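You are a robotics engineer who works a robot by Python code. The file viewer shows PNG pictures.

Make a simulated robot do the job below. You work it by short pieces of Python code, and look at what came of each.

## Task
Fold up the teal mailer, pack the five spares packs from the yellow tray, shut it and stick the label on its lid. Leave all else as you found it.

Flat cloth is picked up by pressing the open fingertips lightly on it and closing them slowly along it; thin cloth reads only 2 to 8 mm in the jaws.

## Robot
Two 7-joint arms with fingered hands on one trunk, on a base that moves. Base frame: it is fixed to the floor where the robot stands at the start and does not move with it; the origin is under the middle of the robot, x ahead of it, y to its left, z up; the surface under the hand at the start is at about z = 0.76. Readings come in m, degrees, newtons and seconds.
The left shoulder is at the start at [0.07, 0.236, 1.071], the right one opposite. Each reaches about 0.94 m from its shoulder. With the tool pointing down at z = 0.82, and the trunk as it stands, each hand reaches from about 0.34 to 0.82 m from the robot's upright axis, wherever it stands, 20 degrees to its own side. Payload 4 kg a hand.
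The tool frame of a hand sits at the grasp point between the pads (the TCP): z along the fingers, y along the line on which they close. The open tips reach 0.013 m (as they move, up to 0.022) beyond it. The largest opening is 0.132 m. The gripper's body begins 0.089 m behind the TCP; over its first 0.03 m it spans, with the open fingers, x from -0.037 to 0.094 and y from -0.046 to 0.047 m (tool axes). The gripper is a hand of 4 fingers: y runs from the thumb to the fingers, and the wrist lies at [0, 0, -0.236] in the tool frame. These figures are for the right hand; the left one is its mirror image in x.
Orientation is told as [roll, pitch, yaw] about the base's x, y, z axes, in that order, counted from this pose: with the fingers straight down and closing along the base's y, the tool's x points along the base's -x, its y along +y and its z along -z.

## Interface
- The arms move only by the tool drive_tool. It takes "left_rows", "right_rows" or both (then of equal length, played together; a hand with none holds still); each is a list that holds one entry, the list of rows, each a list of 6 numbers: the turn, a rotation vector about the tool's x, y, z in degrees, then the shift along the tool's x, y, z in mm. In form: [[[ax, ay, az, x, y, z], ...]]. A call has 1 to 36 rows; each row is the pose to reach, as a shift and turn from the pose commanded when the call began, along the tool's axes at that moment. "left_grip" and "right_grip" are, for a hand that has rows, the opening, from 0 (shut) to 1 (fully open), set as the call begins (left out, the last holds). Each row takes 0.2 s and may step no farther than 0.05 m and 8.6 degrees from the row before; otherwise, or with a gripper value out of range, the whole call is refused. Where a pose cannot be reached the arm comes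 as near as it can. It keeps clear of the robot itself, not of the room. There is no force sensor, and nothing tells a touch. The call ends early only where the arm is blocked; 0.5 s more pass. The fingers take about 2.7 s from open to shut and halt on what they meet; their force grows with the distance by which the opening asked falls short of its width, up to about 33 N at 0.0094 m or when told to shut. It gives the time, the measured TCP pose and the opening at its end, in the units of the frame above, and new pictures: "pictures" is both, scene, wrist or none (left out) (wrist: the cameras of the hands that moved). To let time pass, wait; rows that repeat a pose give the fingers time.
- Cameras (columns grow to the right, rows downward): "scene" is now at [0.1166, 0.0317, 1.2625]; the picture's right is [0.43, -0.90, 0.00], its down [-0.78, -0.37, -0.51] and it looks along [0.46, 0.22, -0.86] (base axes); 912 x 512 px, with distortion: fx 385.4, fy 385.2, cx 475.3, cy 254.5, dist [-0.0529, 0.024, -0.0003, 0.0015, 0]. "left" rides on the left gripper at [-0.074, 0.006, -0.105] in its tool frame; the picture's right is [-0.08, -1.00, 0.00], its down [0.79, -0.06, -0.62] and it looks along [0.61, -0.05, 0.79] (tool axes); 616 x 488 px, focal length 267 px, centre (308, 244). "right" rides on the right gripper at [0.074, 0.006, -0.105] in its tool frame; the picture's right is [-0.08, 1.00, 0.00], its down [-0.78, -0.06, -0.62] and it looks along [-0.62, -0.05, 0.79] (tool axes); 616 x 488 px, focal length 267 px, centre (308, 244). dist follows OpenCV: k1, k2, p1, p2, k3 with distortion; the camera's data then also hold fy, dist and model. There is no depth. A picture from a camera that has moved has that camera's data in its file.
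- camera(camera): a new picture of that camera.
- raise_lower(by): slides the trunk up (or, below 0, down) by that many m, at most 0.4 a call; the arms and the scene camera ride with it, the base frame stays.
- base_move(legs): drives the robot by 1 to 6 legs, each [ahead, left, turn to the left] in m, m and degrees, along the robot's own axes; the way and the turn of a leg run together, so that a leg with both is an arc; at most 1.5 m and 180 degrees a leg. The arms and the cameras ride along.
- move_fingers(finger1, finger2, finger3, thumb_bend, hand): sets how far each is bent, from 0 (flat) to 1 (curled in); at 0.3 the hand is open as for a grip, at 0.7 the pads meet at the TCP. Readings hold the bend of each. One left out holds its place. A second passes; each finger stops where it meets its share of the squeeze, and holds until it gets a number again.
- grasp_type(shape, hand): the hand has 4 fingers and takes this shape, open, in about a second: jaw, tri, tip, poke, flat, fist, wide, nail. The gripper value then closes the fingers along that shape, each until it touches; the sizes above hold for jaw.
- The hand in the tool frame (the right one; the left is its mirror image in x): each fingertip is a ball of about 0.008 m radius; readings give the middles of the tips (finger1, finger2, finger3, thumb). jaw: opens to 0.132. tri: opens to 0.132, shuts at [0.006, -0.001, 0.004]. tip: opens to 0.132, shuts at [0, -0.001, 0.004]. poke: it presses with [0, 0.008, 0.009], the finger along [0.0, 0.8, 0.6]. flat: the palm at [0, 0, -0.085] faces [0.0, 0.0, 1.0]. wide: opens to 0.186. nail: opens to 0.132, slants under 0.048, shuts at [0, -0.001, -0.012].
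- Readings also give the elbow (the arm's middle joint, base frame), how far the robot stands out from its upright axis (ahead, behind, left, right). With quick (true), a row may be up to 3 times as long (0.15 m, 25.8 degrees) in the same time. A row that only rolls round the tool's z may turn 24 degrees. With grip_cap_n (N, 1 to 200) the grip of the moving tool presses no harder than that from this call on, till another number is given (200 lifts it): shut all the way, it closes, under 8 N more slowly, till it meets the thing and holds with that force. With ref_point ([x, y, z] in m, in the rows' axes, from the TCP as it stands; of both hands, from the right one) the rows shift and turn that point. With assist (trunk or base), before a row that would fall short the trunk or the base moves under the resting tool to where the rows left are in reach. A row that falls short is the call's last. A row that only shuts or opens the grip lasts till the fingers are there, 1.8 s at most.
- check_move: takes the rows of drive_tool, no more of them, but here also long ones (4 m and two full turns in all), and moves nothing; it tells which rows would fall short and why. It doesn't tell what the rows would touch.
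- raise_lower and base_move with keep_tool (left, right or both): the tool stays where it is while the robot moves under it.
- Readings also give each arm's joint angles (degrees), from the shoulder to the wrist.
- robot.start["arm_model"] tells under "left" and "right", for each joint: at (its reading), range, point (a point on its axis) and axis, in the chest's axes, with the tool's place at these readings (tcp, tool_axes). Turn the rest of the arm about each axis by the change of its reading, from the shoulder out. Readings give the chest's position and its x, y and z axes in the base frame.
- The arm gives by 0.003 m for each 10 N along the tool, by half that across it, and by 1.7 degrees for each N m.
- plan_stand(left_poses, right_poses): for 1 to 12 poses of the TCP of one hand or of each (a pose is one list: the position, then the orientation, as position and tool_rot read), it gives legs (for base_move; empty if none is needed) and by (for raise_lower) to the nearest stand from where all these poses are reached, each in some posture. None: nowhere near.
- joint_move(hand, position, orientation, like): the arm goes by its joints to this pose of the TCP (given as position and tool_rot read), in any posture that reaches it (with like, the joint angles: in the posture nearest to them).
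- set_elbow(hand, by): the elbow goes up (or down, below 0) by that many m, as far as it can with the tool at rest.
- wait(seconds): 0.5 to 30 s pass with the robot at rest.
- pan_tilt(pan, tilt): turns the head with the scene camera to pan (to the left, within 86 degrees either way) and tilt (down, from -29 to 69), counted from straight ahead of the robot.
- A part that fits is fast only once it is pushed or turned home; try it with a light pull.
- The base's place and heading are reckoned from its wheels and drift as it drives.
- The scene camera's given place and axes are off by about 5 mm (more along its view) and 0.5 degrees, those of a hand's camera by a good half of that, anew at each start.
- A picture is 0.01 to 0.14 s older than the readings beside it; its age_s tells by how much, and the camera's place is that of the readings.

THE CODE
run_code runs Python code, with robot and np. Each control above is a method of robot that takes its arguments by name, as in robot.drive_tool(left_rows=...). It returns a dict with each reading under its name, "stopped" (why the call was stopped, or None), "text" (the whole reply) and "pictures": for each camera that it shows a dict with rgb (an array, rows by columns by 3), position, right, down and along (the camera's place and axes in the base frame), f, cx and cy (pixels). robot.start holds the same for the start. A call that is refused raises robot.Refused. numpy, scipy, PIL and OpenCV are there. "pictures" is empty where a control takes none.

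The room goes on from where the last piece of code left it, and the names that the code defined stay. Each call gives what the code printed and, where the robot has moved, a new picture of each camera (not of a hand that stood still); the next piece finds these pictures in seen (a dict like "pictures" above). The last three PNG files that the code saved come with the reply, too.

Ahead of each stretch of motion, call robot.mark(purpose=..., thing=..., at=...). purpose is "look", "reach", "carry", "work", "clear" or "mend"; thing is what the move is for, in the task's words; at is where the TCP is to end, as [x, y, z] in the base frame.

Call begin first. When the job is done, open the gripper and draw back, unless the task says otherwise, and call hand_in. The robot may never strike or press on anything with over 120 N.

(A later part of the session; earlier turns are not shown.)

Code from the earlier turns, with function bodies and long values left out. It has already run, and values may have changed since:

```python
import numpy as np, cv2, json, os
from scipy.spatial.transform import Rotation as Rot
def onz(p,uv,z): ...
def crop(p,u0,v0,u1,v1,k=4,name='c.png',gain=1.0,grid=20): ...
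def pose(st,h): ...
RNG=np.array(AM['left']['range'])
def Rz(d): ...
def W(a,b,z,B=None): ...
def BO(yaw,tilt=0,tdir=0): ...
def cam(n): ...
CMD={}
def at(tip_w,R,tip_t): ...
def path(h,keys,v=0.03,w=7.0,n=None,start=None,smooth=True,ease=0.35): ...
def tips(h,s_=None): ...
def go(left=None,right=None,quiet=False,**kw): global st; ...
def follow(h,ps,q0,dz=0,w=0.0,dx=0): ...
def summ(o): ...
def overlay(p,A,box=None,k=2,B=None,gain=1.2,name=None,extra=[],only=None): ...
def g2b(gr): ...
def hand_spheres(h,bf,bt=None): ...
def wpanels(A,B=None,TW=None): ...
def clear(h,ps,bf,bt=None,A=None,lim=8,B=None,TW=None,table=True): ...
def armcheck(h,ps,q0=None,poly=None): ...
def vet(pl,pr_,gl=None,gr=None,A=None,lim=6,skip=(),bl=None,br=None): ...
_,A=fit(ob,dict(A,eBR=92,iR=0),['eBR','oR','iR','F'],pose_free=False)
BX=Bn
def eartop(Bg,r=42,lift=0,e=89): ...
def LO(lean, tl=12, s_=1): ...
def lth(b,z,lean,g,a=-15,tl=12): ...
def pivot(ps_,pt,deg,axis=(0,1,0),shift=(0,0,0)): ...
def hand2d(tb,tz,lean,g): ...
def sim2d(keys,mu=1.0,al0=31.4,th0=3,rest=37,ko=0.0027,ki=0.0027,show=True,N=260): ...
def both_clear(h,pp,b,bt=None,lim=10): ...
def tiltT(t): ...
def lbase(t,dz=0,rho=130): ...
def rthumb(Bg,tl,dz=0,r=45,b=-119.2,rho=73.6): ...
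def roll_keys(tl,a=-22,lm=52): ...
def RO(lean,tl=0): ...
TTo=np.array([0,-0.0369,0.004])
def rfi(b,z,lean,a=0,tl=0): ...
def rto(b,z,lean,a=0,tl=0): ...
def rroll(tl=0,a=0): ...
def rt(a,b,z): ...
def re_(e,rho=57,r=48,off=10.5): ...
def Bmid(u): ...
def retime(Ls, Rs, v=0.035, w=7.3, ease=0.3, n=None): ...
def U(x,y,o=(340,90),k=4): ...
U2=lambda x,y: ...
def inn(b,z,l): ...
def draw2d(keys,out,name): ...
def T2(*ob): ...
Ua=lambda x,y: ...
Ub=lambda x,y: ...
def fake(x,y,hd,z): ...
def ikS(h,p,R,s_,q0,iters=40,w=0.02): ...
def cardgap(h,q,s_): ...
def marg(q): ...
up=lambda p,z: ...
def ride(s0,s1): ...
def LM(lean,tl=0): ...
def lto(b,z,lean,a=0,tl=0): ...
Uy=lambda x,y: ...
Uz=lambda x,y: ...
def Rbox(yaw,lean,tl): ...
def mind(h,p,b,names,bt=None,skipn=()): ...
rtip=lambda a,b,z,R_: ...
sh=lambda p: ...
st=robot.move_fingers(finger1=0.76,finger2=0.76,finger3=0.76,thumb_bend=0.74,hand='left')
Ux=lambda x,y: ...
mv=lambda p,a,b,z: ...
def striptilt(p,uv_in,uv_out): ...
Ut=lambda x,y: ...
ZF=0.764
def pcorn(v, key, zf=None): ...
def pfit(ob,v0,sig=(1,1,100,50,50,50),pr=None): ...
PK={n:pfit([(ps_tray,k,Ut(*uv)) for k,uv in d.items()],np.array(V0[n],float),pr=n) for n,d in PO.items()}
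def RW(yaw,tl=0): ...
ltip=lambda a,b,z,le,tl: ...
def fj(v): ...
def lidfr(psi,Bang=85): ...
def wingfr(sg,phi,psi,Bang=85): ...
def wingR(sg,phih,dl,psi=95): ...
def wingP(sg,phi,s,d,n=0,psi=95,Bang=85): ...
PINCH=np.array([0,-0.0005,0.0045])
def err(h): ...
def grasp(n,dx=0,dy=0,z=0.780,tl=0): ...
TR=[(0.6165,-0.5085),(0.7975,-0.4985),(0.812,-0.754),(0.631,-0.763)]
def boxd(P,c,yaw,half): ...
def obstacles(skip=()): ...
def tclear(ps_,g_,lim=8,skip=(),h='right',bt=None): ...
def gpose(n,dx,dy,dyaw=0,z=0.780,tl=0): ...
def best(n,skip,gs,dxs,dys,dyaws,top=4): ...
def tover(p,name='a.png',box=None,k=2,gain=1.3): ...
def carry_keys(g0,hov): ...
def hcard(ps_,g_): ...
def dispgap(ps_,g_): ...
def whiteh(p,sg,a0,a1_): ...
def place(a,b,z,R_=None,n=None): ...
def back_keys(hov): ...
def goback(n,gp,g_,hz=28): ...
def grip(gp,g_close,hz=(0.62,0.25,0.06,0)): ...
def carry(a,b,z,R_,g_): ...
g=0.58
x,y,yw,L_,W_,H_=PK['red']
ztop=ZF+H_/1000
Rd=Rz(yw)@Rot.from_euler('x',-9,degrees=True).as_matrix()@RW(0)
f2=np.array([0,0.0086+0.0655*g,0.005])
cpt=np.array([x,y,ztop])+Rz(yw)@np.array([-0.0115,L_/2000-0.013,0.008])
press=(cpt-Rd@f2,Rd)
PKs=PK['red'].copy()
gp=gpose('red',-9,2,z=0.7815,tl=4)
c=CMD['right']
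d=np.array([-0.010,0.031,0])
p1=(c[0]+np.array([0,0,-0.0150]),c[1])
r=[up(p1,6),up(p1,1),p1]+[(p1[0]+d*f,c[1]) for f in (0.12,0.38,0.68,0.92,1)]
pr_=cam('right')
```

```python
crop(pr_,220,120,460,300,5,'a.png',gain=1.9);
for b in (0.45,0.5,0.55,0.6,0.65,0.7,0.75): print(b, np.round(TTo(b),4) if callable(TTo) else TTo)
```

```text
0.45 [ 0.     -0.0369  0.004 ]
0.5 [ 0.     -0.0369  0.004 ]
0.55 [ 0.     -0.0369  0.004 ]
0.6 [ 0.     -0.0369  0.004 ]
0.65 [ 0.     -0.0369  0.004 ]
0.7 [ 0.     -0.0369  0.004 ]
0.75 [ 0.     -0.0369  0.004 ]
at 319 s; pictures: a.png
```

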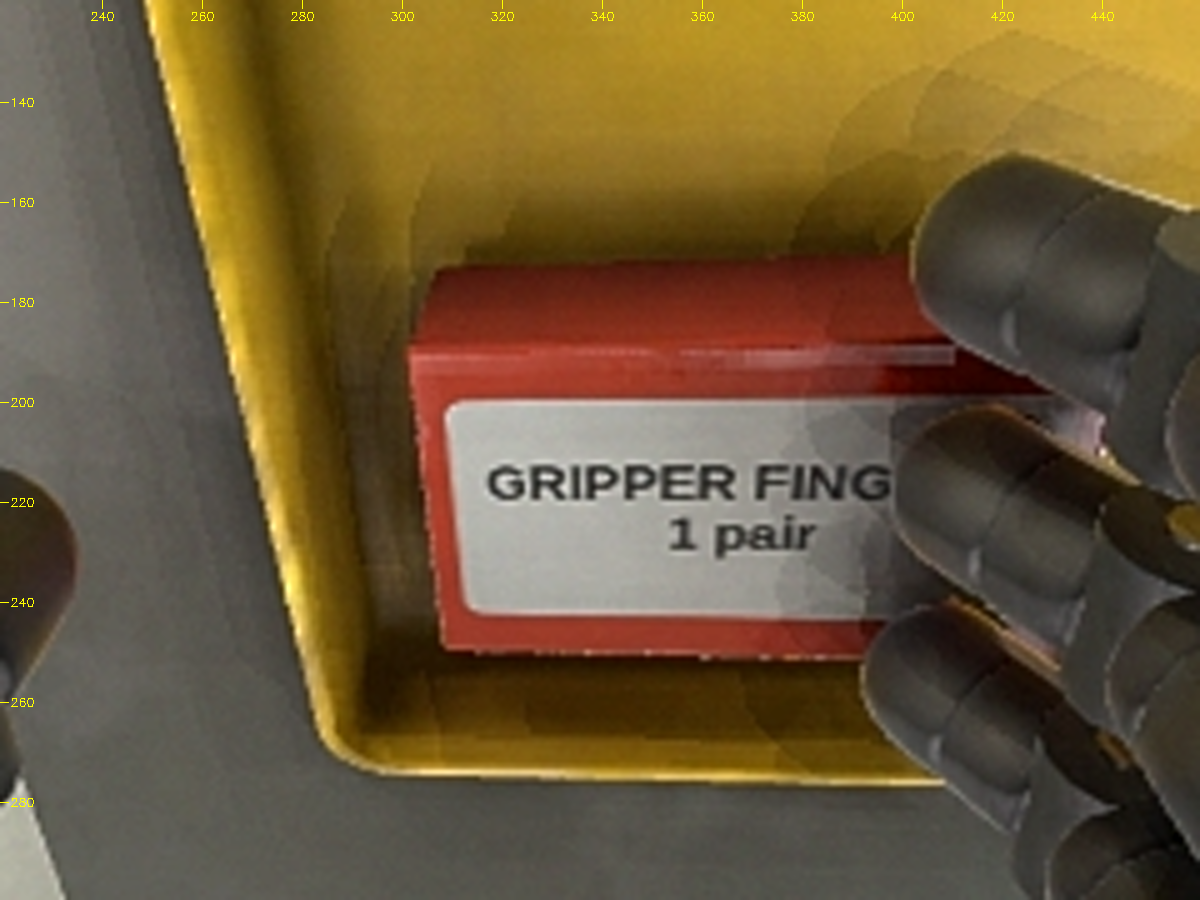

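```python
o=(220,120)
for nm,pts,z in (('outer',[(232,350),(283,580)],0.788),('rimin',[(250,350),(298,580)],0.788),('band',[(290,350),(325,580)],0.783),('wallbase',[(345,350),(365,580)],0.764),('pack',[(410,348),(443,650)],0.7825)):
    print(nm,[np.round(onz(pr_,U(x,y,o,5),z),4).tolist() for x,y in pts])
for b in (0.47,0.55,0.6,0.65,0.7,0.72,0.75):
    S=hand_spheres('right',0.47,b); print(b,[(s[0],np.round(s[1]*1000,1).tolist(),round(s[2]*1000,1)) for s in S if s[0].startswith('th')][-5:])
print(st['right_fingertips'])
```

```text
outer [[0.7481, -0.7337, 0.788], [0.7764, -0.7321, 0.788]]
rimin [[0.7481, -0.7319, 0.788], [0.7763, -0.7303, 0.788]]
band [[0.7505, -0.7293, 0.783], [0.7799, -0.7287, 0.783]]
wallbase [[0.7602, -0.7285, 0.764], [0.7941, -0.7289, 0.764]]
pack [[0.7502, -0.7169, 0.7825], [0.7899, -0.7154, 0.7825]]
0.47 [('th.1', [0.0, -52.4, -16.4], np.float64(11.5)), ('th.2', [0.0, -51.1, -11.0], np.float64(10.9)), ('th.2', [0.0, -49.7, -5.7], np.float64(10.2)), ('th.2', [0.0, -48.4, -0.3], np.float64(9.6)), ('th.2', [0.0, -47.1, 5.0], np.float64(9.0))]
0.55 [('th.1', [0.0, -44.1, -16.1], np.float64(11.5)), ('th.2', [0.0, -41.6, -10.8], np.float64(10.9)), ('th.2', [0.0, -39.0, -5.6], np.float64(10.2)), ('th.2', [0.0, -36.5, -0.3], np.float64(9.6)), ('th.2', [0.0, -33.9, 5.0], np.float64(9.0))]
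0.6 [('th.1', [0.0, -38.8, -15.3], np.float64(11.5)), ('th.2', [0.0, -35.5, -10.2], np.float64(10.9)), ('th.2', [0.0, -32.2, -5.2], np.float64(10.2)), ('th.2', [0.0, -29.0, -0.1], np.float64(9.6)), ('th.2', [0.0, -25.7, 5.0], np.float64(9.0))]
0.65 [('th.1', [0.0, -33.4, -13.7], np.float64(11.5)), ('th.2', [0.0, -29.4, -9.0], np.float64(10.9)), ('th.2', [0.0, -25.4, -4.3], np.float64(10.2)), ('th.2', [0.0, -21.4, 0.3], np.float64(9.6)), ('th.2', [0.0, -17.3, 5.0], np.float64(9.0))]
0.7 [('th.1', [0.0, -28.0, -12.0], np.float64(11.5)), ('th.2', [0.0, -23.2, -7.8], np.float64(10.9)), ('th.2', [0.0, -18.5, -3.5], np.float64(10.2)), ('th.2', [0.0, -13.8, 0.8], np.float64(9.6)), ('th.2', [0.0, -9.0, 5.0], np.float64(9.0))]
0.72 [('th.1', [0.0, -26.2, -12.7], np.float64(11.5)), ('th.2', [0.0, -21.4, -8.8], np.float64(10.9)), ('th.2', [0.0, -16.7, -5.0], np.float64(10.2)), ('th.2', [0.0, -11.9, -1.2], np.float64(9.6)), ('th.2', [0.0, -7.1, 2.7], np.float64(9.0))]
0.75 [('th.1', [0.0, -23.5, -13.7], np.float64(11.5)), ('th.2', [0.0, -18.7, -10.5], np.float64(10.9)), ('th.2', [0.0, -13.9, -7.3], np.float64(10.2)), ('th.2', [0.0, -9.1, -4.0], np.float64(9.6)), ('th.2', [0.0, -4.3, -0.8], np.float64(9.0))]
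[[0.0227, 0.0464, 0.0056], [-0.0003, 0.0458, 0.0052], [-0.0234, 0.0466, 0.005], [-0.0001, -0.0474, 0.0045]]
at 319 s; pictures: none, as the robot has not moved
```

```python
c=CMD['right']; pt=tips('right')[1]-err('right')
def lean(c,pt,deg,sh):
    Rr=Rot.from_rotvec(Rz(2.2)@np.array([1.,0,0])*np.radians(deg)).as_matrix(); return (pt+Rr@(c[0]-pt)+np.array(sh),Rr@c[1])
r=[lean(c,pt,11*f,(0.008*f,0,0.001*min(1,2*f))) for f in (0.2,0.5,0.8,1)]
robot.mark(purpose='mend',thing='yellow tray',at=r[-1][0].tolist())
st=robot.move_fingers(hand='right',thumb_bend=0.685)
print(np.round(tips('right'),4),st['right_bend'])
go(None,r,grip_cap_n=25)
print(np.round(tips('right'),4))
pr_=cam('right'); crop(pr_,200,100,500,330,4,'a.png',gain=1.9);
```

```text
[[ 0.7353 -0.663   0.7919]
 [ 0.7582 -0.662   0.7919]
 [ 0.7812 -0.6611  0.7924]
 [ 0.7601 -0.7367  0.8034]] [0.47, 0.47, 0.47, 0.6]
t 321.6 stopped None trunk 1.2752
right tcp(box) [ -81.7 -805.4   33.2] err mm [-1.2  0.7  6.9] deg [ 0.3 -0.4  0. ] w 0.0485 bend [0.47, 0.45, 0.45, 0.68]
   tips [[-82.6, -753.6, 29.5], [-61.2, -761.1, 30.9], [-40.0, -770.5, 30.2], [-86.7, -816.9, 28.6]] q [85.6, 82.5, -124.5, 60.7, -53.7, 19.7, 16.6]
[[ 0.7415 -0.6628  0.7925]
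 [ 0.764  -0.6597  0.7939]
 [ 0.7872 -0.6585  0.7932]
 [ 0.7667 -0.721   0.7916]]
at 322 s; pictures: scene, right, a.png
```

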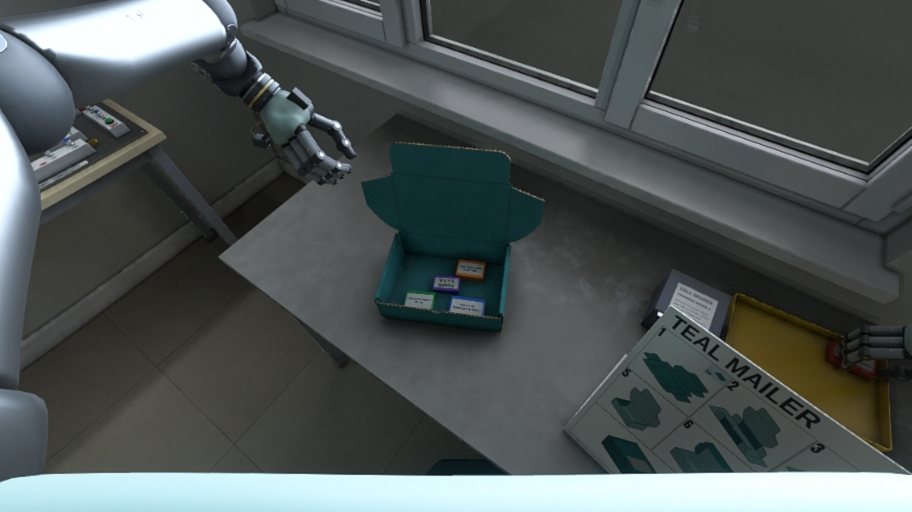

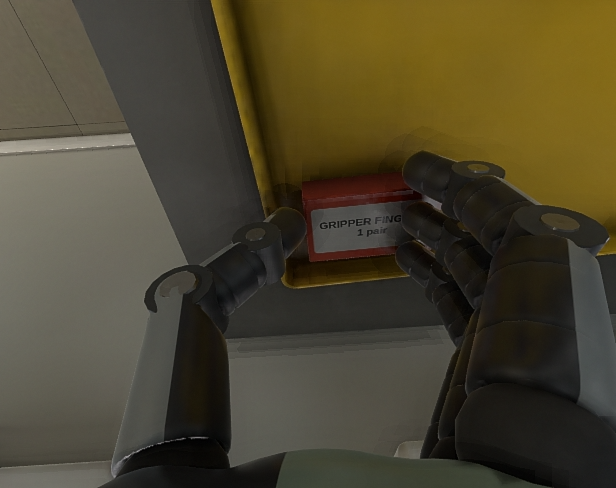

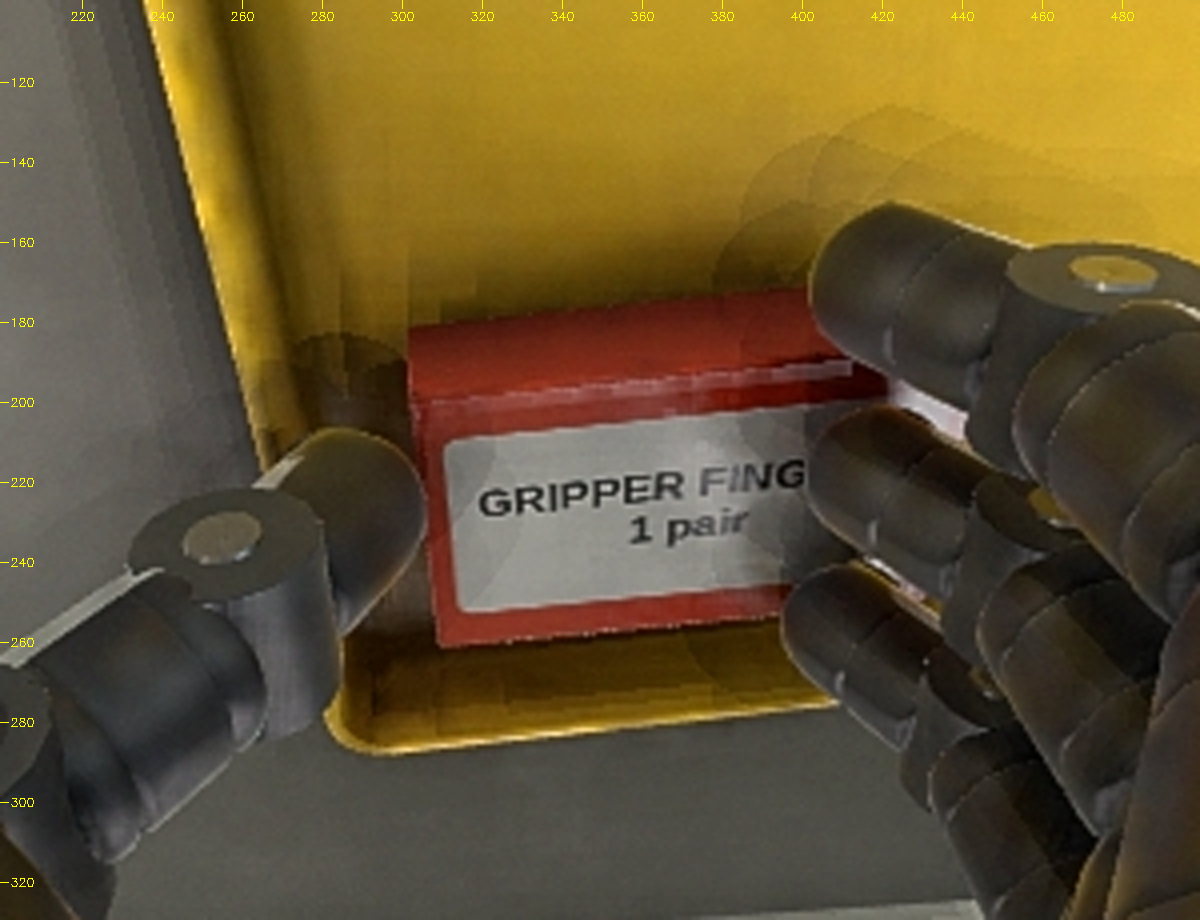

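```python
o=(200,100)
for nm,pts,z in (('outer',[(142,0),(250,440),(326,715)],0.788),('far',[(400,754),(820,712)],0.788),('pack',[(413,402),(440,646)],0.7825)):
    print(nm,[np.round(onz(pr_,U(x,y,o,4),z),4).tolist() for x,y in pts])
st=robot.move_fingers(hand='right',thumb_bend=0.55)
print(np.round(tips('right'),4),st['right_bend'],err('right'))
pr_=cam('right'); crop(pr_,140,60,500,330,3,'a.png',gain=1.9);
```

```text
outer [[0.7123, -0.7338, 0.788], [0.7571, -0.7307, 0.788], [0.8014, -0.7264, 0.788]]
far [[0.8101, -0.7166, 0.788], [0.8063, -0.6564, 0.788]]
pack [[0.7563, -0.7119, 0.7825], [0.7947, -0.7101, 0.7825]]
[[ 0.7429 -0.6606  0.791 ]
 [ 0.7654 -0.6558  0.7924]
 [ 0.7887 -0.6557  0.7919]
 [ 0.769  -0.7413  0.79  ]] [0.47, 0.44, 0.45, 0.55] [-0.      0.0023  0.0058]
at 323 s; pictures: scene, right, a.png
```

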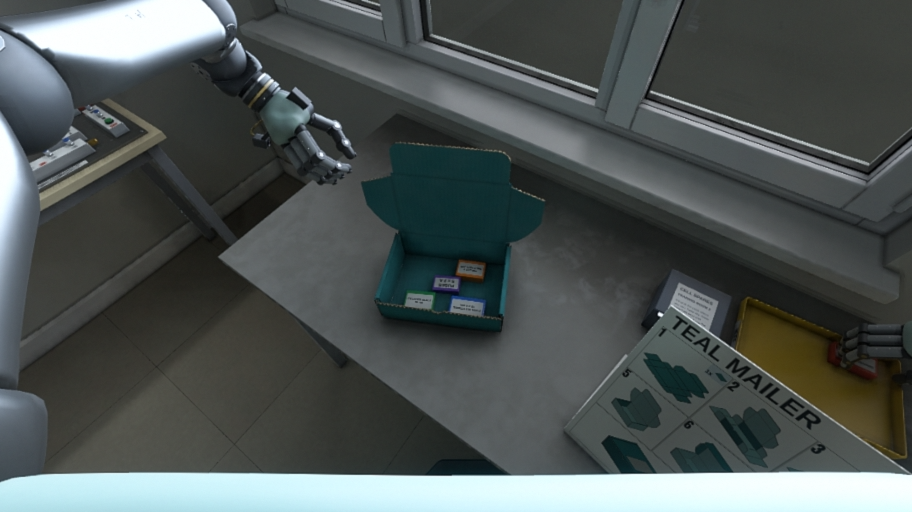

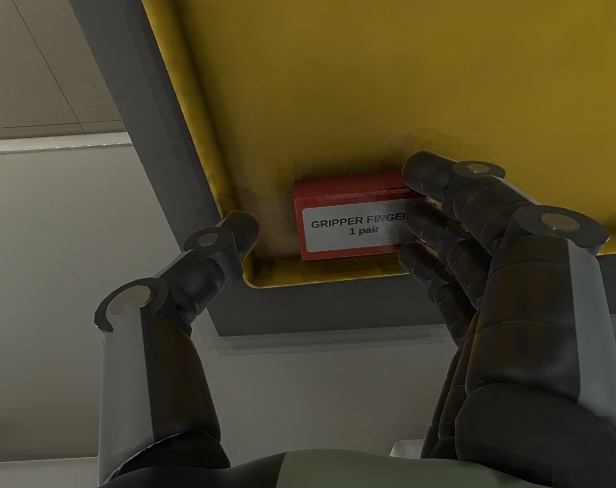

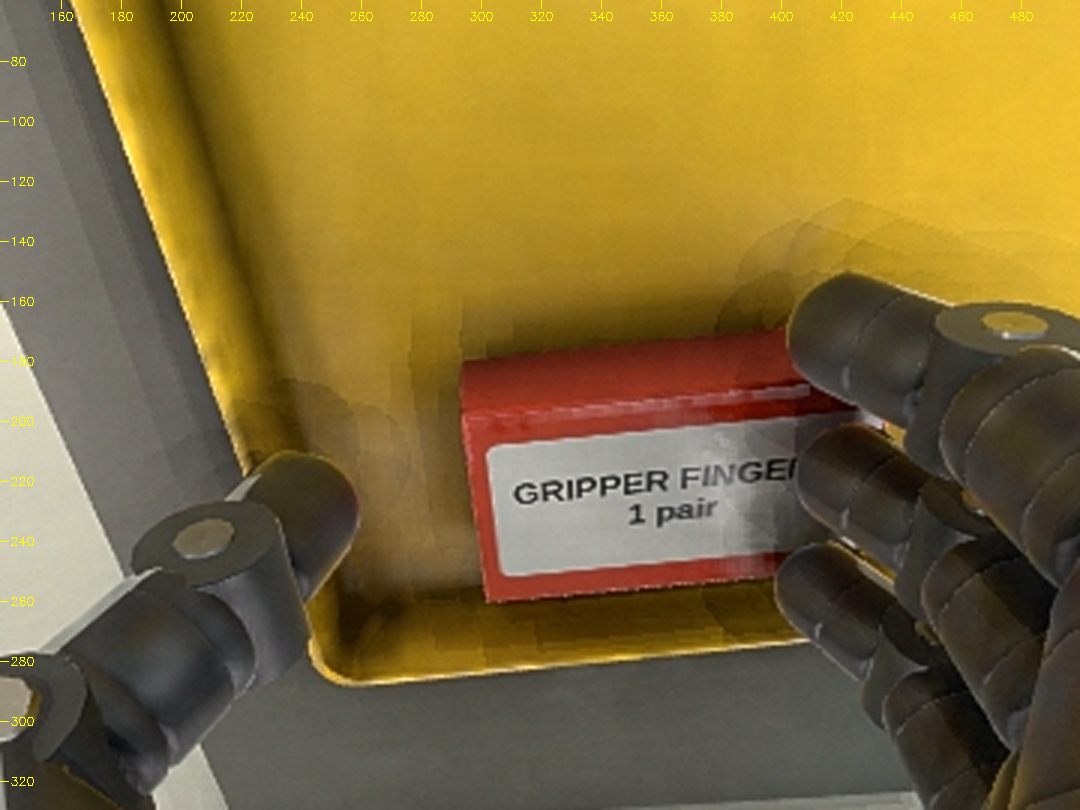

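```python
st=robot.move_fingers(hand='right',thumb_bend=0.475)
print(np.round(tips('right'),4),st['right_bend'],err('right'))
pr_=cam('right'); tover(pr_,'a.png',box=(100,60,500,330),k=3,gain=1.9);
```

```text
[[ 0.7415 -0.6632  0.7894]
 [ 0.7644 -0.6576  0.7911]
 [ 0.7872 -0.6573  0.7915]
 [ 0.7681 -0.7542  0.7887]] [0.47, 0.44, 0.44, 0.45] [-0.0013 -0.0003  0.0043]
at 324 s; pictures: scene, right, a.png
```

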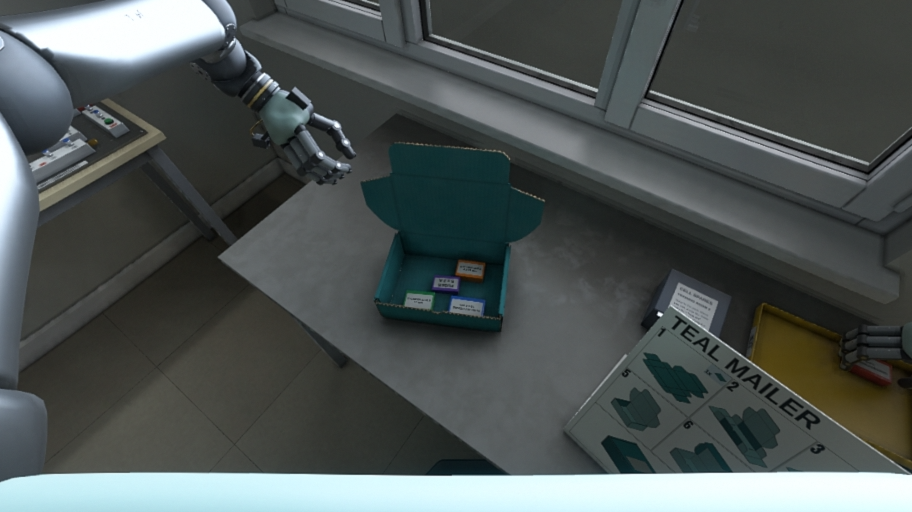

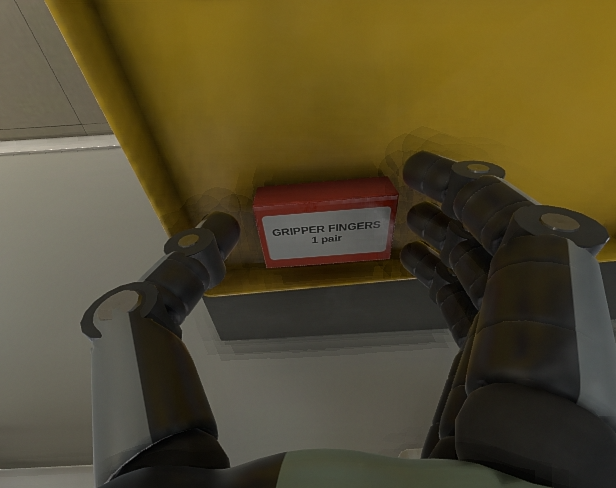

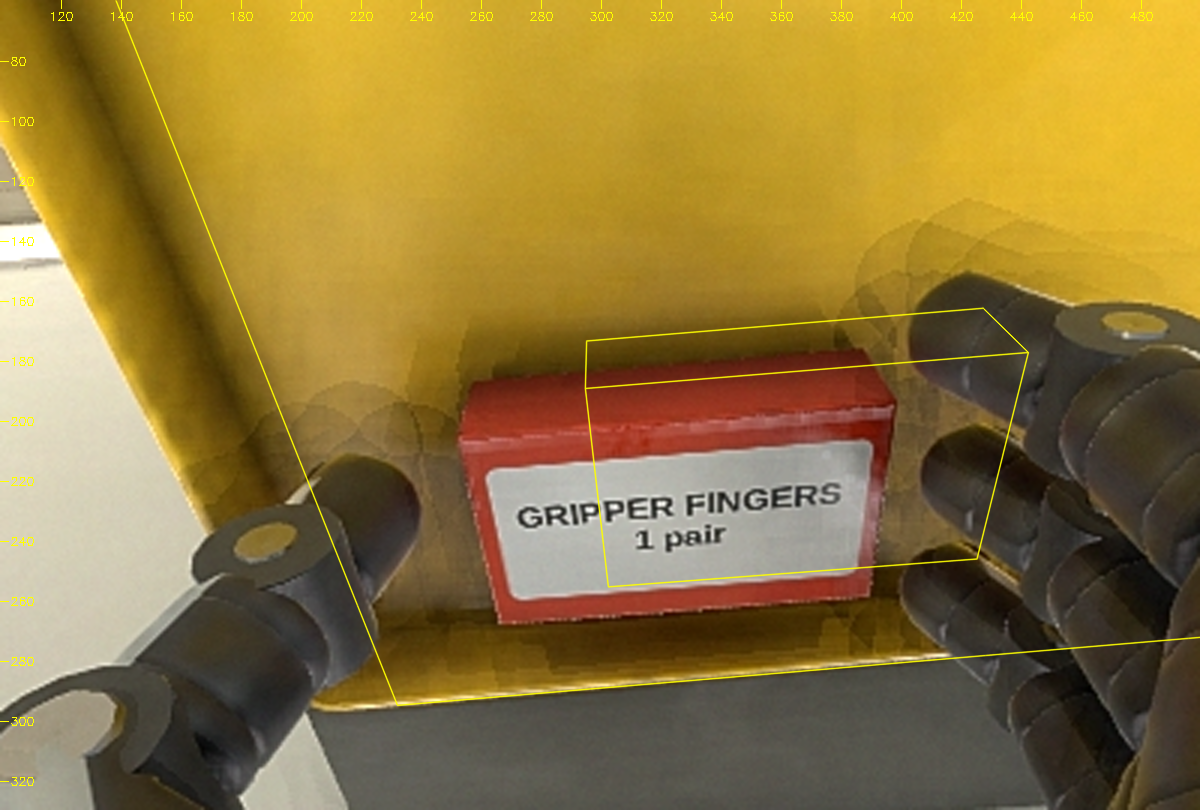

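```python
o=(100,60)
ob=[(pr_,k,np.array(U(x,y,o,3))) for k,(x,y) in dict(tnr=(460,438),tnl=(896,404),tfr=(499,625),tfl=(871,597),bnr=(471,383),bnl=(864,350)).items()]
PK['red']=pfit(ob,PK['red'],sig=(1,1,100,2,2,1),pr='red')
for nm,pts,z in (('outer',[(0,140),(210,533)],0.788),('far',[(340,712),(940,660)],0.788)):
    print(nm,[np.round(onz(pr_,U(x,y,o,3),z),4).tolist() for x,y in pts])
TR0=list(TR); TR=[(x,y-0.011) for x,y in TR0]
gp=gpose('red',-9,2,z=0.7825,tl=4); print(gp[0],pose(st,'right')[0],tclear(gp,0.62,lim=14))
```

```text
red [ 0.7758 -0.7022] [ 2.2 68.  39.6 19. ] res [-0.9  0.   0.3 -0.5  0.6 -0.2 -0.9 -0.1  0.4  0.2  0.1  0.4]
outer [[0.7125, -0.7821, 0.788], [0.7696, -0.778, 0.788]]
far [[0.8133, -0.7683, 0.788], [0.8066, -0.6535, 0.788]]
[ 0.7667 -0.7001  0.7825] [ 0.7661 -0.7088  0.7936] {'trayF': ('f3.2', 5.9), 'trayR': ('th.2', 4.3), 'floor': ('f1.2', 3.9), 'red': ('th.2', 4.5)}
at 324 s; pictures: none, as the robot has not moved
```

```python
gp=gpose('red',-9,-0.5,z=0.7828,tl=4); e=err('right'); tg=(gp[0]-e,gp[1])
robot.mark(purpose='reach',thing='red spares pack',at=gp[0].tolist())
r=path('right',[up(tg,7),tg],n=3)
go(None,r,quiet=True)
go(None,[tg],right_grip=0.44,grip_cap_n=10)
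print(pose(st,'right')[0])
```

```text
t 326.6 stopped None trunk 1.2766
right tcp(box) [ -77.6 -801.7   17.5] err mm [-0.7 -0.9  2. ] deg [0.2 0.4 0.3] w 0.0607 bend [0.54, 0.5, 0.5, 0.52]
   tips [[-84.5, -761.6, 12.0], [-61.2, -764.4, 12.1], [-39.2, -774.2, 13.7], [-93.8, -838.5, 14.5]] q [84.3, 84.3, -124.0, 66.8, -48.9, 12.6, 20.7]
[ 0.7679 -0.7034  0.7805]
at 327 s; pictures: scene, right
```

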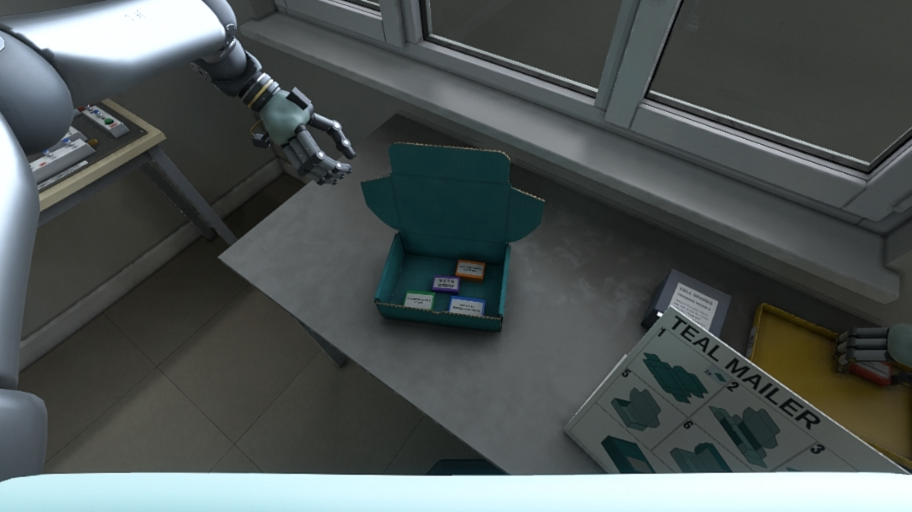

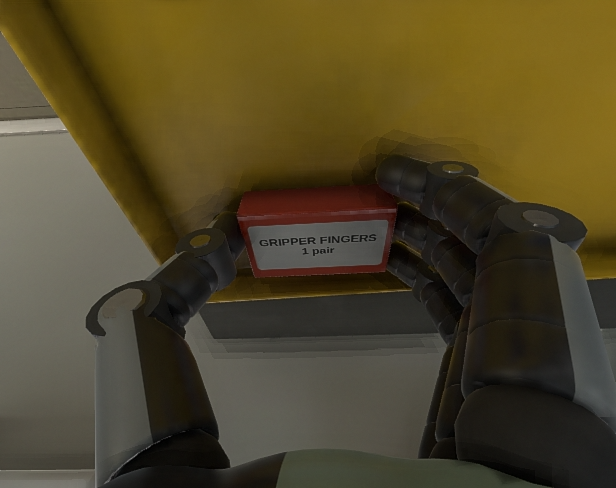

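```python
ps=cam('scene'); crop(ps,360,230,530,340,7,'a.png',gain=1.6)
for a,b,tl in ((41,42,7),(41,42,9),(41,44,10),(42,46,10)):
    p=(W(a,b,18),Rbox(0,0,tl))
    print(a,b,tl,[{k:v for k,v in clear('right',p,g2b(g_),A=A,lim=8).items() if k not in('base','table')} for g_ in (0.48,0.54,0.58)])
```

```text
41 42 7 [{'B': ('f3.2', 7.5), 'lid': ('aux', 2.5), 'iL': ('f3.0', 7.3)}, {'B': ('f3.2', 7.5), 'lid': ('aux', 2.5), 'iL': ('f3.0', 6.3)}, {'B': ('f3.2', 7.5), 'lid': ('aux', 2.5), 'iL': ('f3.0', 5.7)}]
41 42 9 [{'B': ('f3.2', 7.5), 'lid': ('aux', 8.0), 'iL': ('f3.0', 7.3)}, {'B': ('f3.2', 7.5), 'lid': ('aux', 8.0), 'iL': ('f3.0', 6.3)}, {'B': ('f3.2', 7.5), 'lid': ('aux', 8.0), 'iL': ('f3.0', 5.7)}]
41 44 10 [{'B': ('f3.2', 7.5), 'iL': ('f3.0', 5.3)}, {'B': ('f3.2', 7.5), 'iL': ('f3.0', 4.3)}, {'B': ('f3.2', 7.5), 'iL': ('f3.0', 3.7)}]
42 46 10 [{'B': ('f3.2', 6.5), 'iL': ('f3.0', 3.3)}, {'B': ('f3.2', 6.5), 'iL': ('f3.0', 2.3)}, {'B': ('f3.2', 6.5), 'eBL': ('f2.0', 7.4), 'iL': ('f3.0', 1.7)}]
at 327 s; pictures: a.png
```

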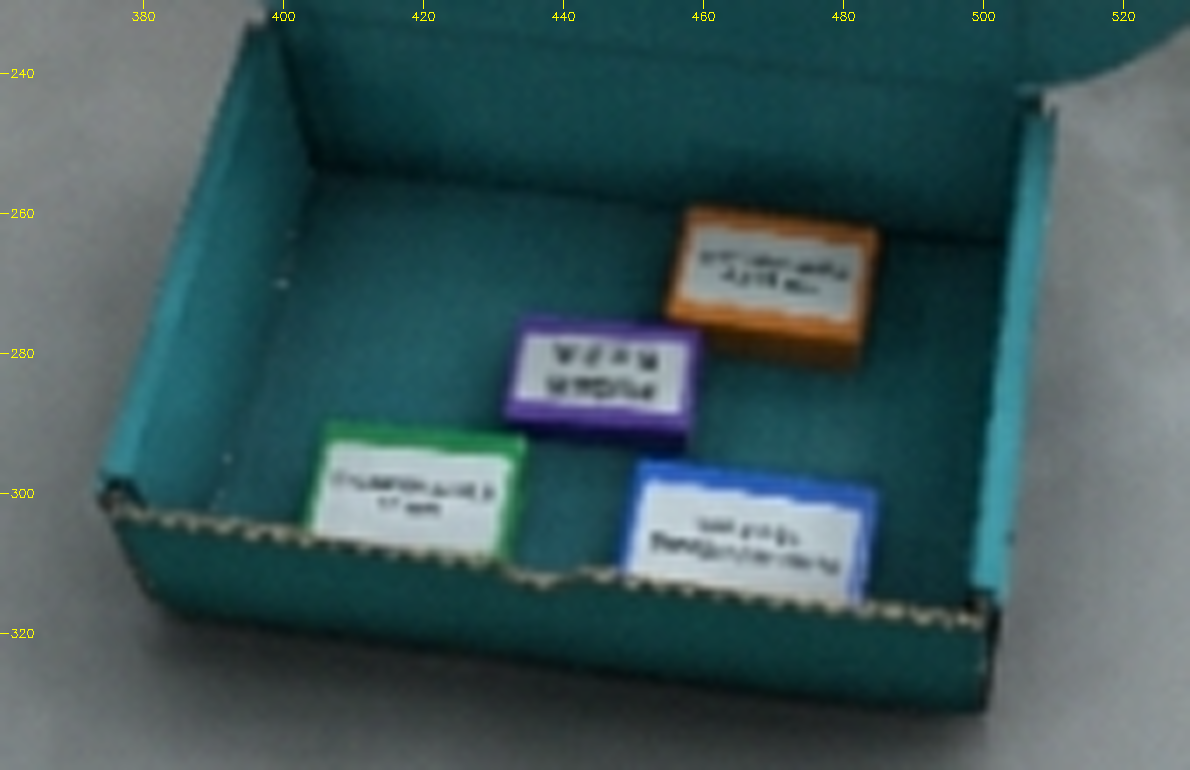

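```python
PK.pop('red',None)
c=CMD['right']; p1=up(c,-2.3); r=[p1,(p1[0]+np.array([0,0.006,0]),c[1]),(p1[0]+np.array([0,0.014,0]),c[1])]
robot.mark(purpose='mend',thing='yellow tray',at=r[-1][0].tolist())
go(None,r); TR=list(TR0)
pr_=cam('right'); tover(pr_,'a.png')
r=carry(40.5,40,18,Rbox(0,0,9),0.46)
armcheck('right',r,poly=wpanels(A)['tuck']);
```

```text
t 327.6 stopped None trunk 1.2756
right tcp(box) [ -70.7 -790.7   17.6] err mm [-0.2 -2.3  4.4] deg [ 0.   0.3 -0. ] w 0.0604 bend [0.55, 0.51, 0.51, 0.51]
   tips [[-77.3, -751.2, 11.7], [-54.0, -754.2, 13.7], [-32.8, -763.6, 13.3], [-87.3, -828.0, 14.5]] q [84.2, 83.8, -123.3, 68.3, -49.0, 11.4, 22.3]
31 card 44 disp 35.9 []
right err 0.000 margins [ 72.   9.  25.  36.   8. 105.  83.] end [  80.  -14. -116.   51.  -64.   -2.   76.] arm-obstacle mm 124
[[14.0, -37.0, 121.0], [25.0, -7.0, 117.0], [34.0, 21.0, 110.0], [40.0, 37.0, 89.0], [41.0, 40.0, 67.0], [41.0, 40.0, 46.0], [41.0, 40.0, 30.0], [41.0, 40.0, 20.0], [41.0, 40.0, 16.0]]
right err 0.000 margins [ 72.   9.  25.  36.   8. 105.  83.] end [  80.  -14. -116.   51.  -64.   -2.   76.] arm-obstacle mm 51
at 328 s; pictures: scene, right, a.png
```

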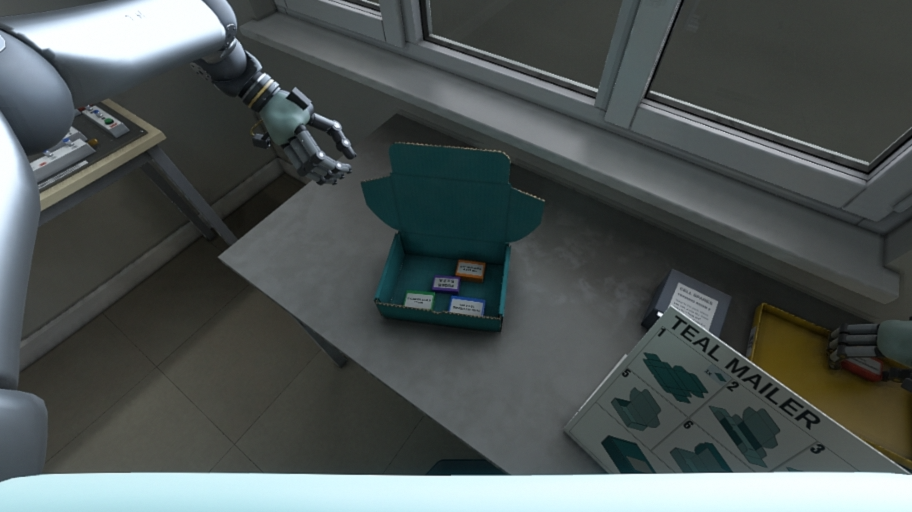

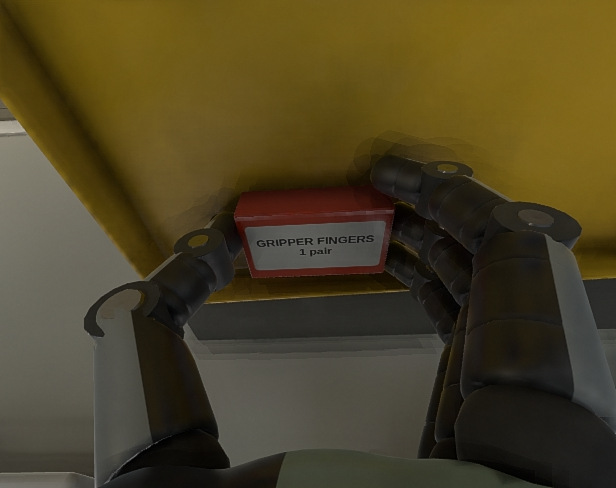

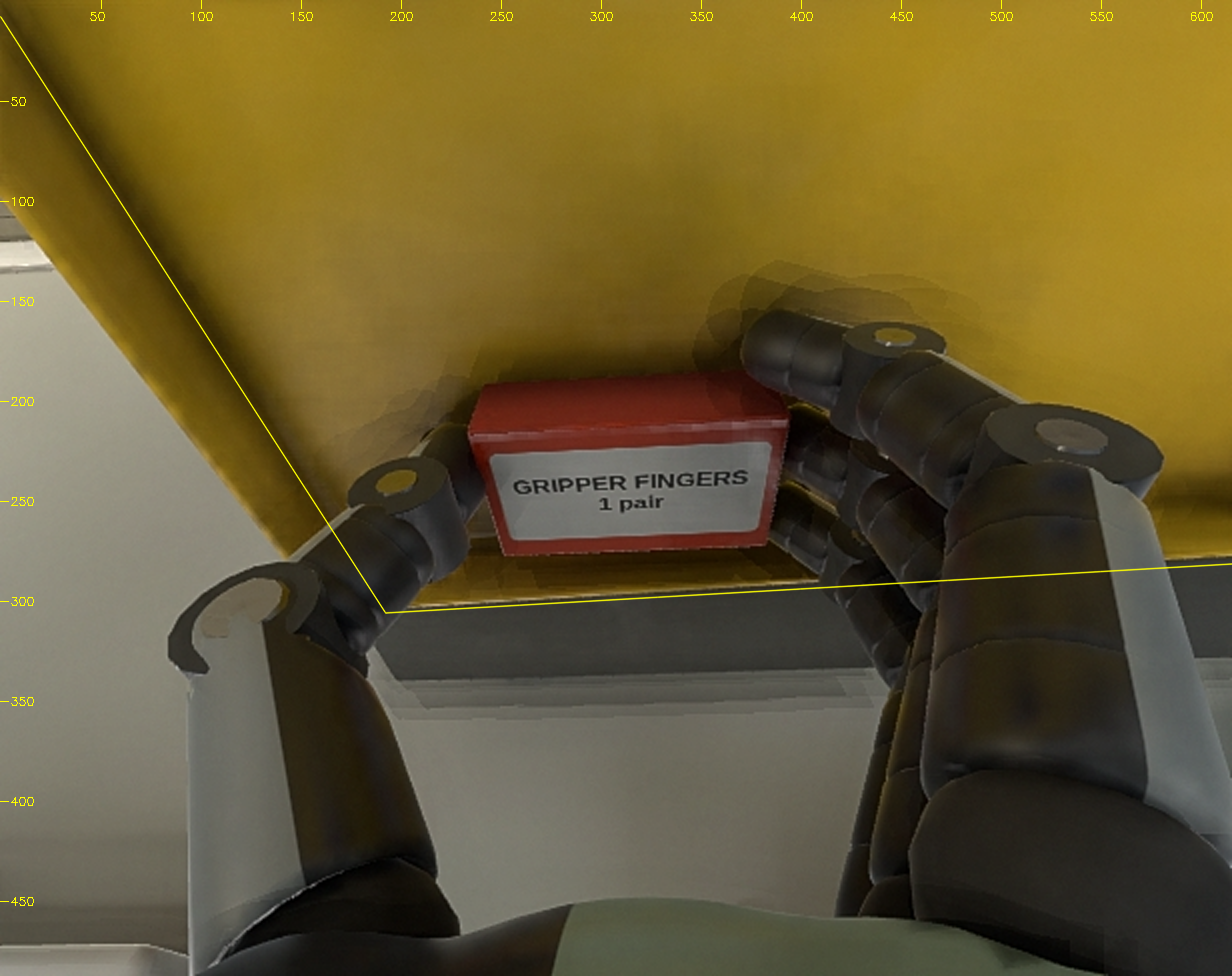

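```python
TR=[(x,y-0.013) for x,y in TR0]
robot.mark(purpose='carry',thing='red spares pack',at=r[-1][0].tolist())
go(None,r)
```

```text
t 334.4 stopped None trunk 1.2916
right tcp(box) [41.3 42.9 17. ] err mm [0.2 2.4 1.4] deg [ 0.3  0.1 -0. ] w 0.0604 bend [0.55, 0.51, 0.51, 0.51]
   tips [[19.0, 74.4, 9.5], [42.1, 83.1, 11.1], [64.7, 83.4, 15.1], [42.3, 2.1, 13.7]] q [78.0, -14.4, -116.4, 49.0, -61.9, -2.7, 75.1]
at 334 s; pictures: scene, right
```

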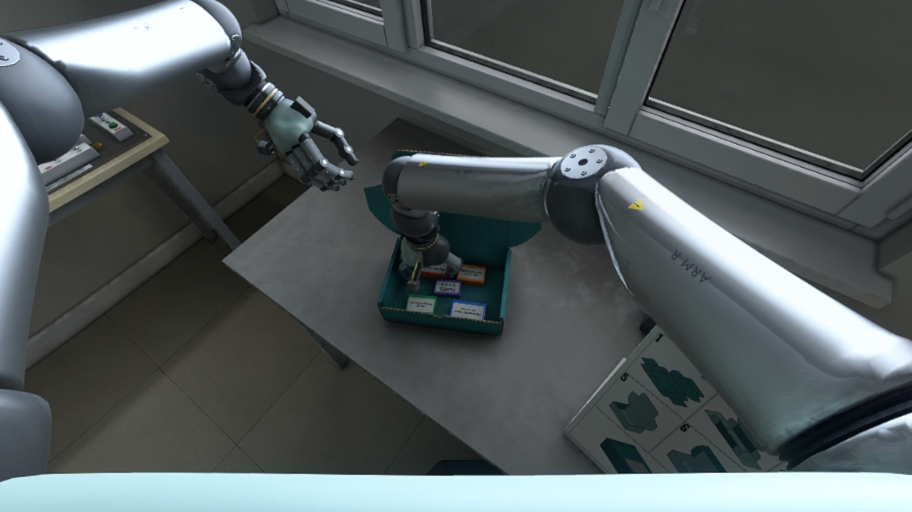

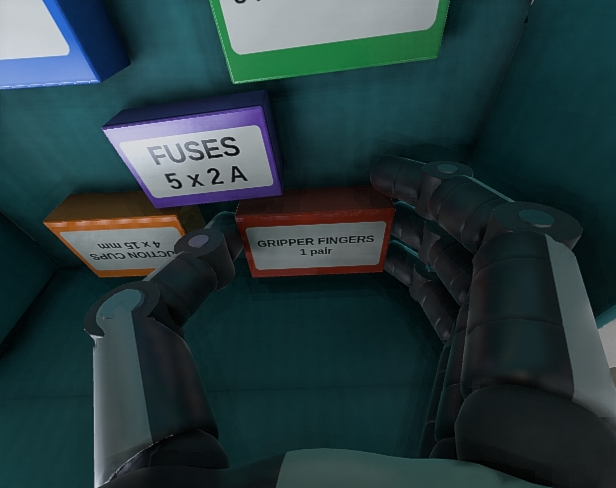

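```python
import time; print(RNG)
pl_=cam('left'); overlay(pl_,A,None,2,name='a.png',only=('lid','tuck','wL','wR','B','oL','F'))
Llid=153.7
def tuckfr(phi,psi=95,Bang=85):
    H,es,ed=lidfr(psi,Bang); f=np.radians(phi); return H+Llid*es,np.cos(f)*es+np.sin(f)*ed,-np.sin(f)*es+np.cos(f)*ed
def tuckP(phi,d,b,n=0,psi=95,Bang=85):
    C,t,m=tuckfr(phi,psi,Bang); return W(*(C+d*t+n*m+np.array([0,b,0.])))
def tuckR(phi,dl,psi=95):
    C,t,m=tuckfr(phi,psi); z=-(np.cos(np.radians(dl))*np.array([0,1.,0])+np.sin(np.radians(dl))*t)
    return Rz(BX['th'])@np.c_[np.cross(m,z),m,z]
print(np.round(Rz(BX['th']).T@CMD['left'][1],2), st['left_joint angles'])
for dl in (15,25,35,45):
    ps_=[at(tuckP(f,44,80),tuckR(f,dl),PINCH) for f in np.arange(0,111,10)]
    r=path('left',[ps_[0]],n=8)+ps_
    o=follow('left',r,st['left_joint angles']); print(dl,summ(o),np.round(o[8][0]))
```

```text
[[ -66.  170.]
 [ -23.  147.]
 [-147.  147.]
 [   2.  144.]
 [ -84.   84.]
 [-115.  115.]
 [-172.  172.]]
[[ 0.05 -1.   -0.07]
 [-0.77  0.   -0.64]
 [ 0.64  0.09 -0.76]] [98.9, 27.8, -128.5, 45.4, -57.6, 68.6, -65.9]
15 err 0.000 margins [72. 52. 21. 44. 27. 41. 34.] end [  50.   49.  -79.   73.   -0.   63. -138.] [ 80.  33. -94.  49. -54.  74. -61.]
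25 err 0.000 margins [72. 52. 21. 44. 26. 46. 42.] end [  45.   52.  -80.   80.   15.   52. -130.] [ 85.  34. -98.  54. -55.  66. -59.]
35 err 0.000 margins [71. 52. 21. 42. 25. 47. 47.] end [  44.   54.  -88.   86.   31.   40. -125.] [  91.   33. -103.   58.  -57.   60.  -56.]
45 err 0.000 margins [71. 52. 21. 33. 24. 48. 49.] end [  47.   54.  -98.   91.   45.   27. -123.] [  96.   31. -107.   60.  -60.   54.  -54.]
at 334 s; pictures: a.png
```

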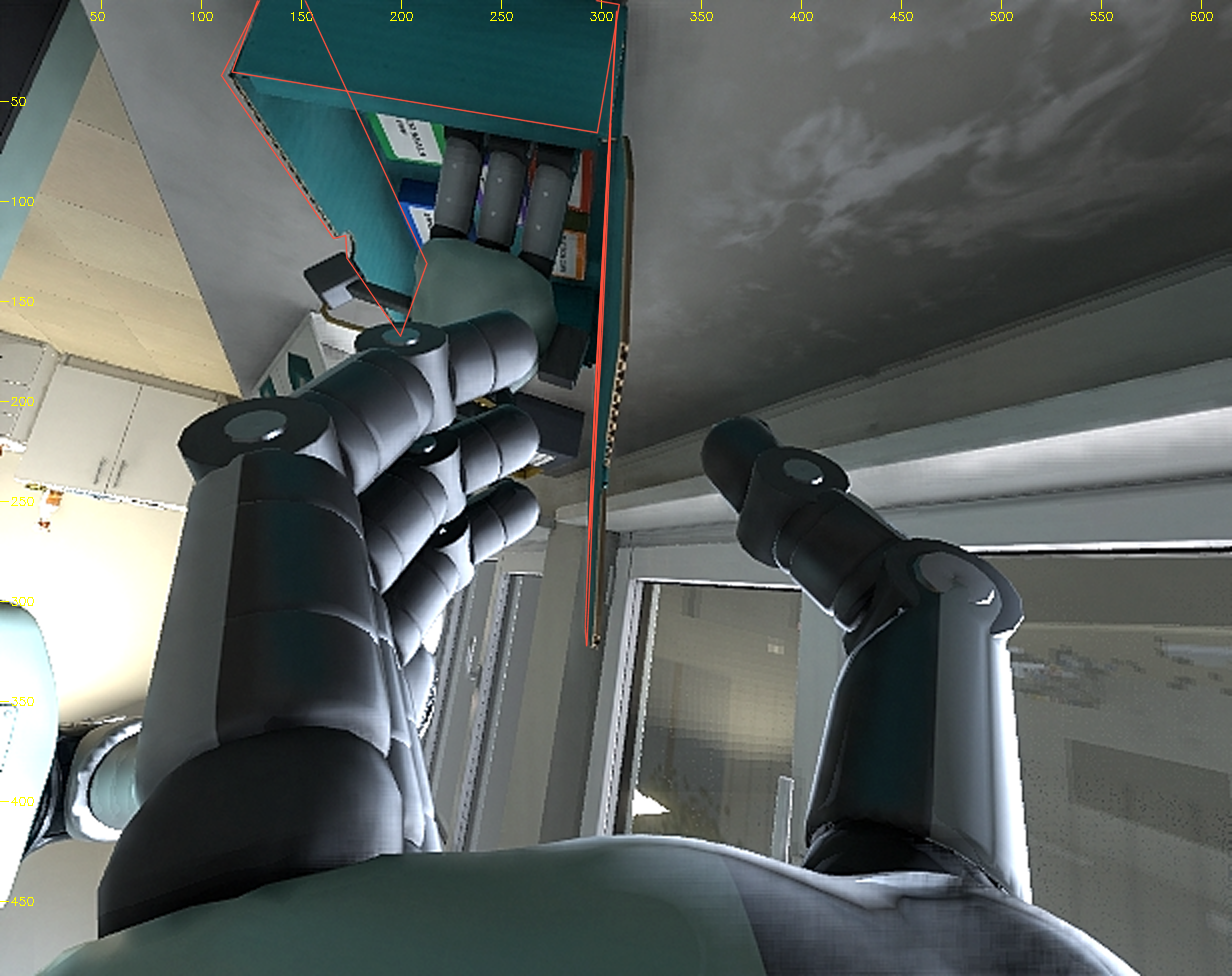

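```python
def Aw(psi=95,tuck=0,w=0,wl=None,wr=None): 
    a=dict(A); a.update(lid=180-psi-A['B'],tuck=tuck,wL=w if wl is None else wl,wR=w if wr is None else wr); return a
DLT=25
pinT=mv(at(tuckP(0,44,80),tuckR(0,DLT),PINCH),2.5,0,0)
gW={h:at(wingP(sg,0,106,43,-1.5),wingR(sg,0,55),PINCH) for h,sg in (('left',1),('right',-1))}
back=lambda p,d:(p[0]-p[1][:,2]*d/1000,p[1])
c=CMD['right']; preR=back(gW['right'],52)
ks=[mv(c,-1,-1,52),(W(15,15,122),BO(8,8,0)),(W(-2,-95,180),BO(45,14,70)),(W(45,-195,222),BO(78,30,88)),preR]
rR=[c,up(c,2)]+path('right',ks,v=0.04,w=7,ease=0.5,start=up(c,2))
rL=path('left',[(W(102,150,272),tuckR(0,35)),pinT],v=0.03,ease=0.6)
print(len(rR),len(rL))
rL=[CMD['left']]*(len(rR)-len(rL))+rL
vet(rL,rR,gl=0.3,gr=0.55,A=A,lim=8,skip=('base','table'))
armcheck('right',rR,poly=wpanels(A)['tuck']);
```

```text
22 6
left err 0.000 margins [ 71.  51.  18.  44.  26.  42. 106.] end [ 85.  33. -98.  52. -57.  67. -60.] arm-obstacle mm 585
right err 0.000 margins [68.  9. 30. 32. 13. 84. 93.] end [ 100.   43. -113.   87.  -45.   31.  -27.] arm-obstacle mm 178
   right 0 {'B': ('f3.2', 7.2), 'lid': ('aux', 7.7)}
   right 1 {'B': ('f3.2', 7.4), 'lid': ('aux', 7.8), 'iL': ('f3.0', 7.7)}
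hand gap (98, 'f3.2', 'arm', 0)
CHECK 22 22 every row is in reach
right err 0.000 margins [68.  9. 30. 32. 13. 84. 93.] end [ 100.   43. -113.   87.  -45.   31.  -27.] arm-obstacle mm 51
at 334 s; pictures: scene
```

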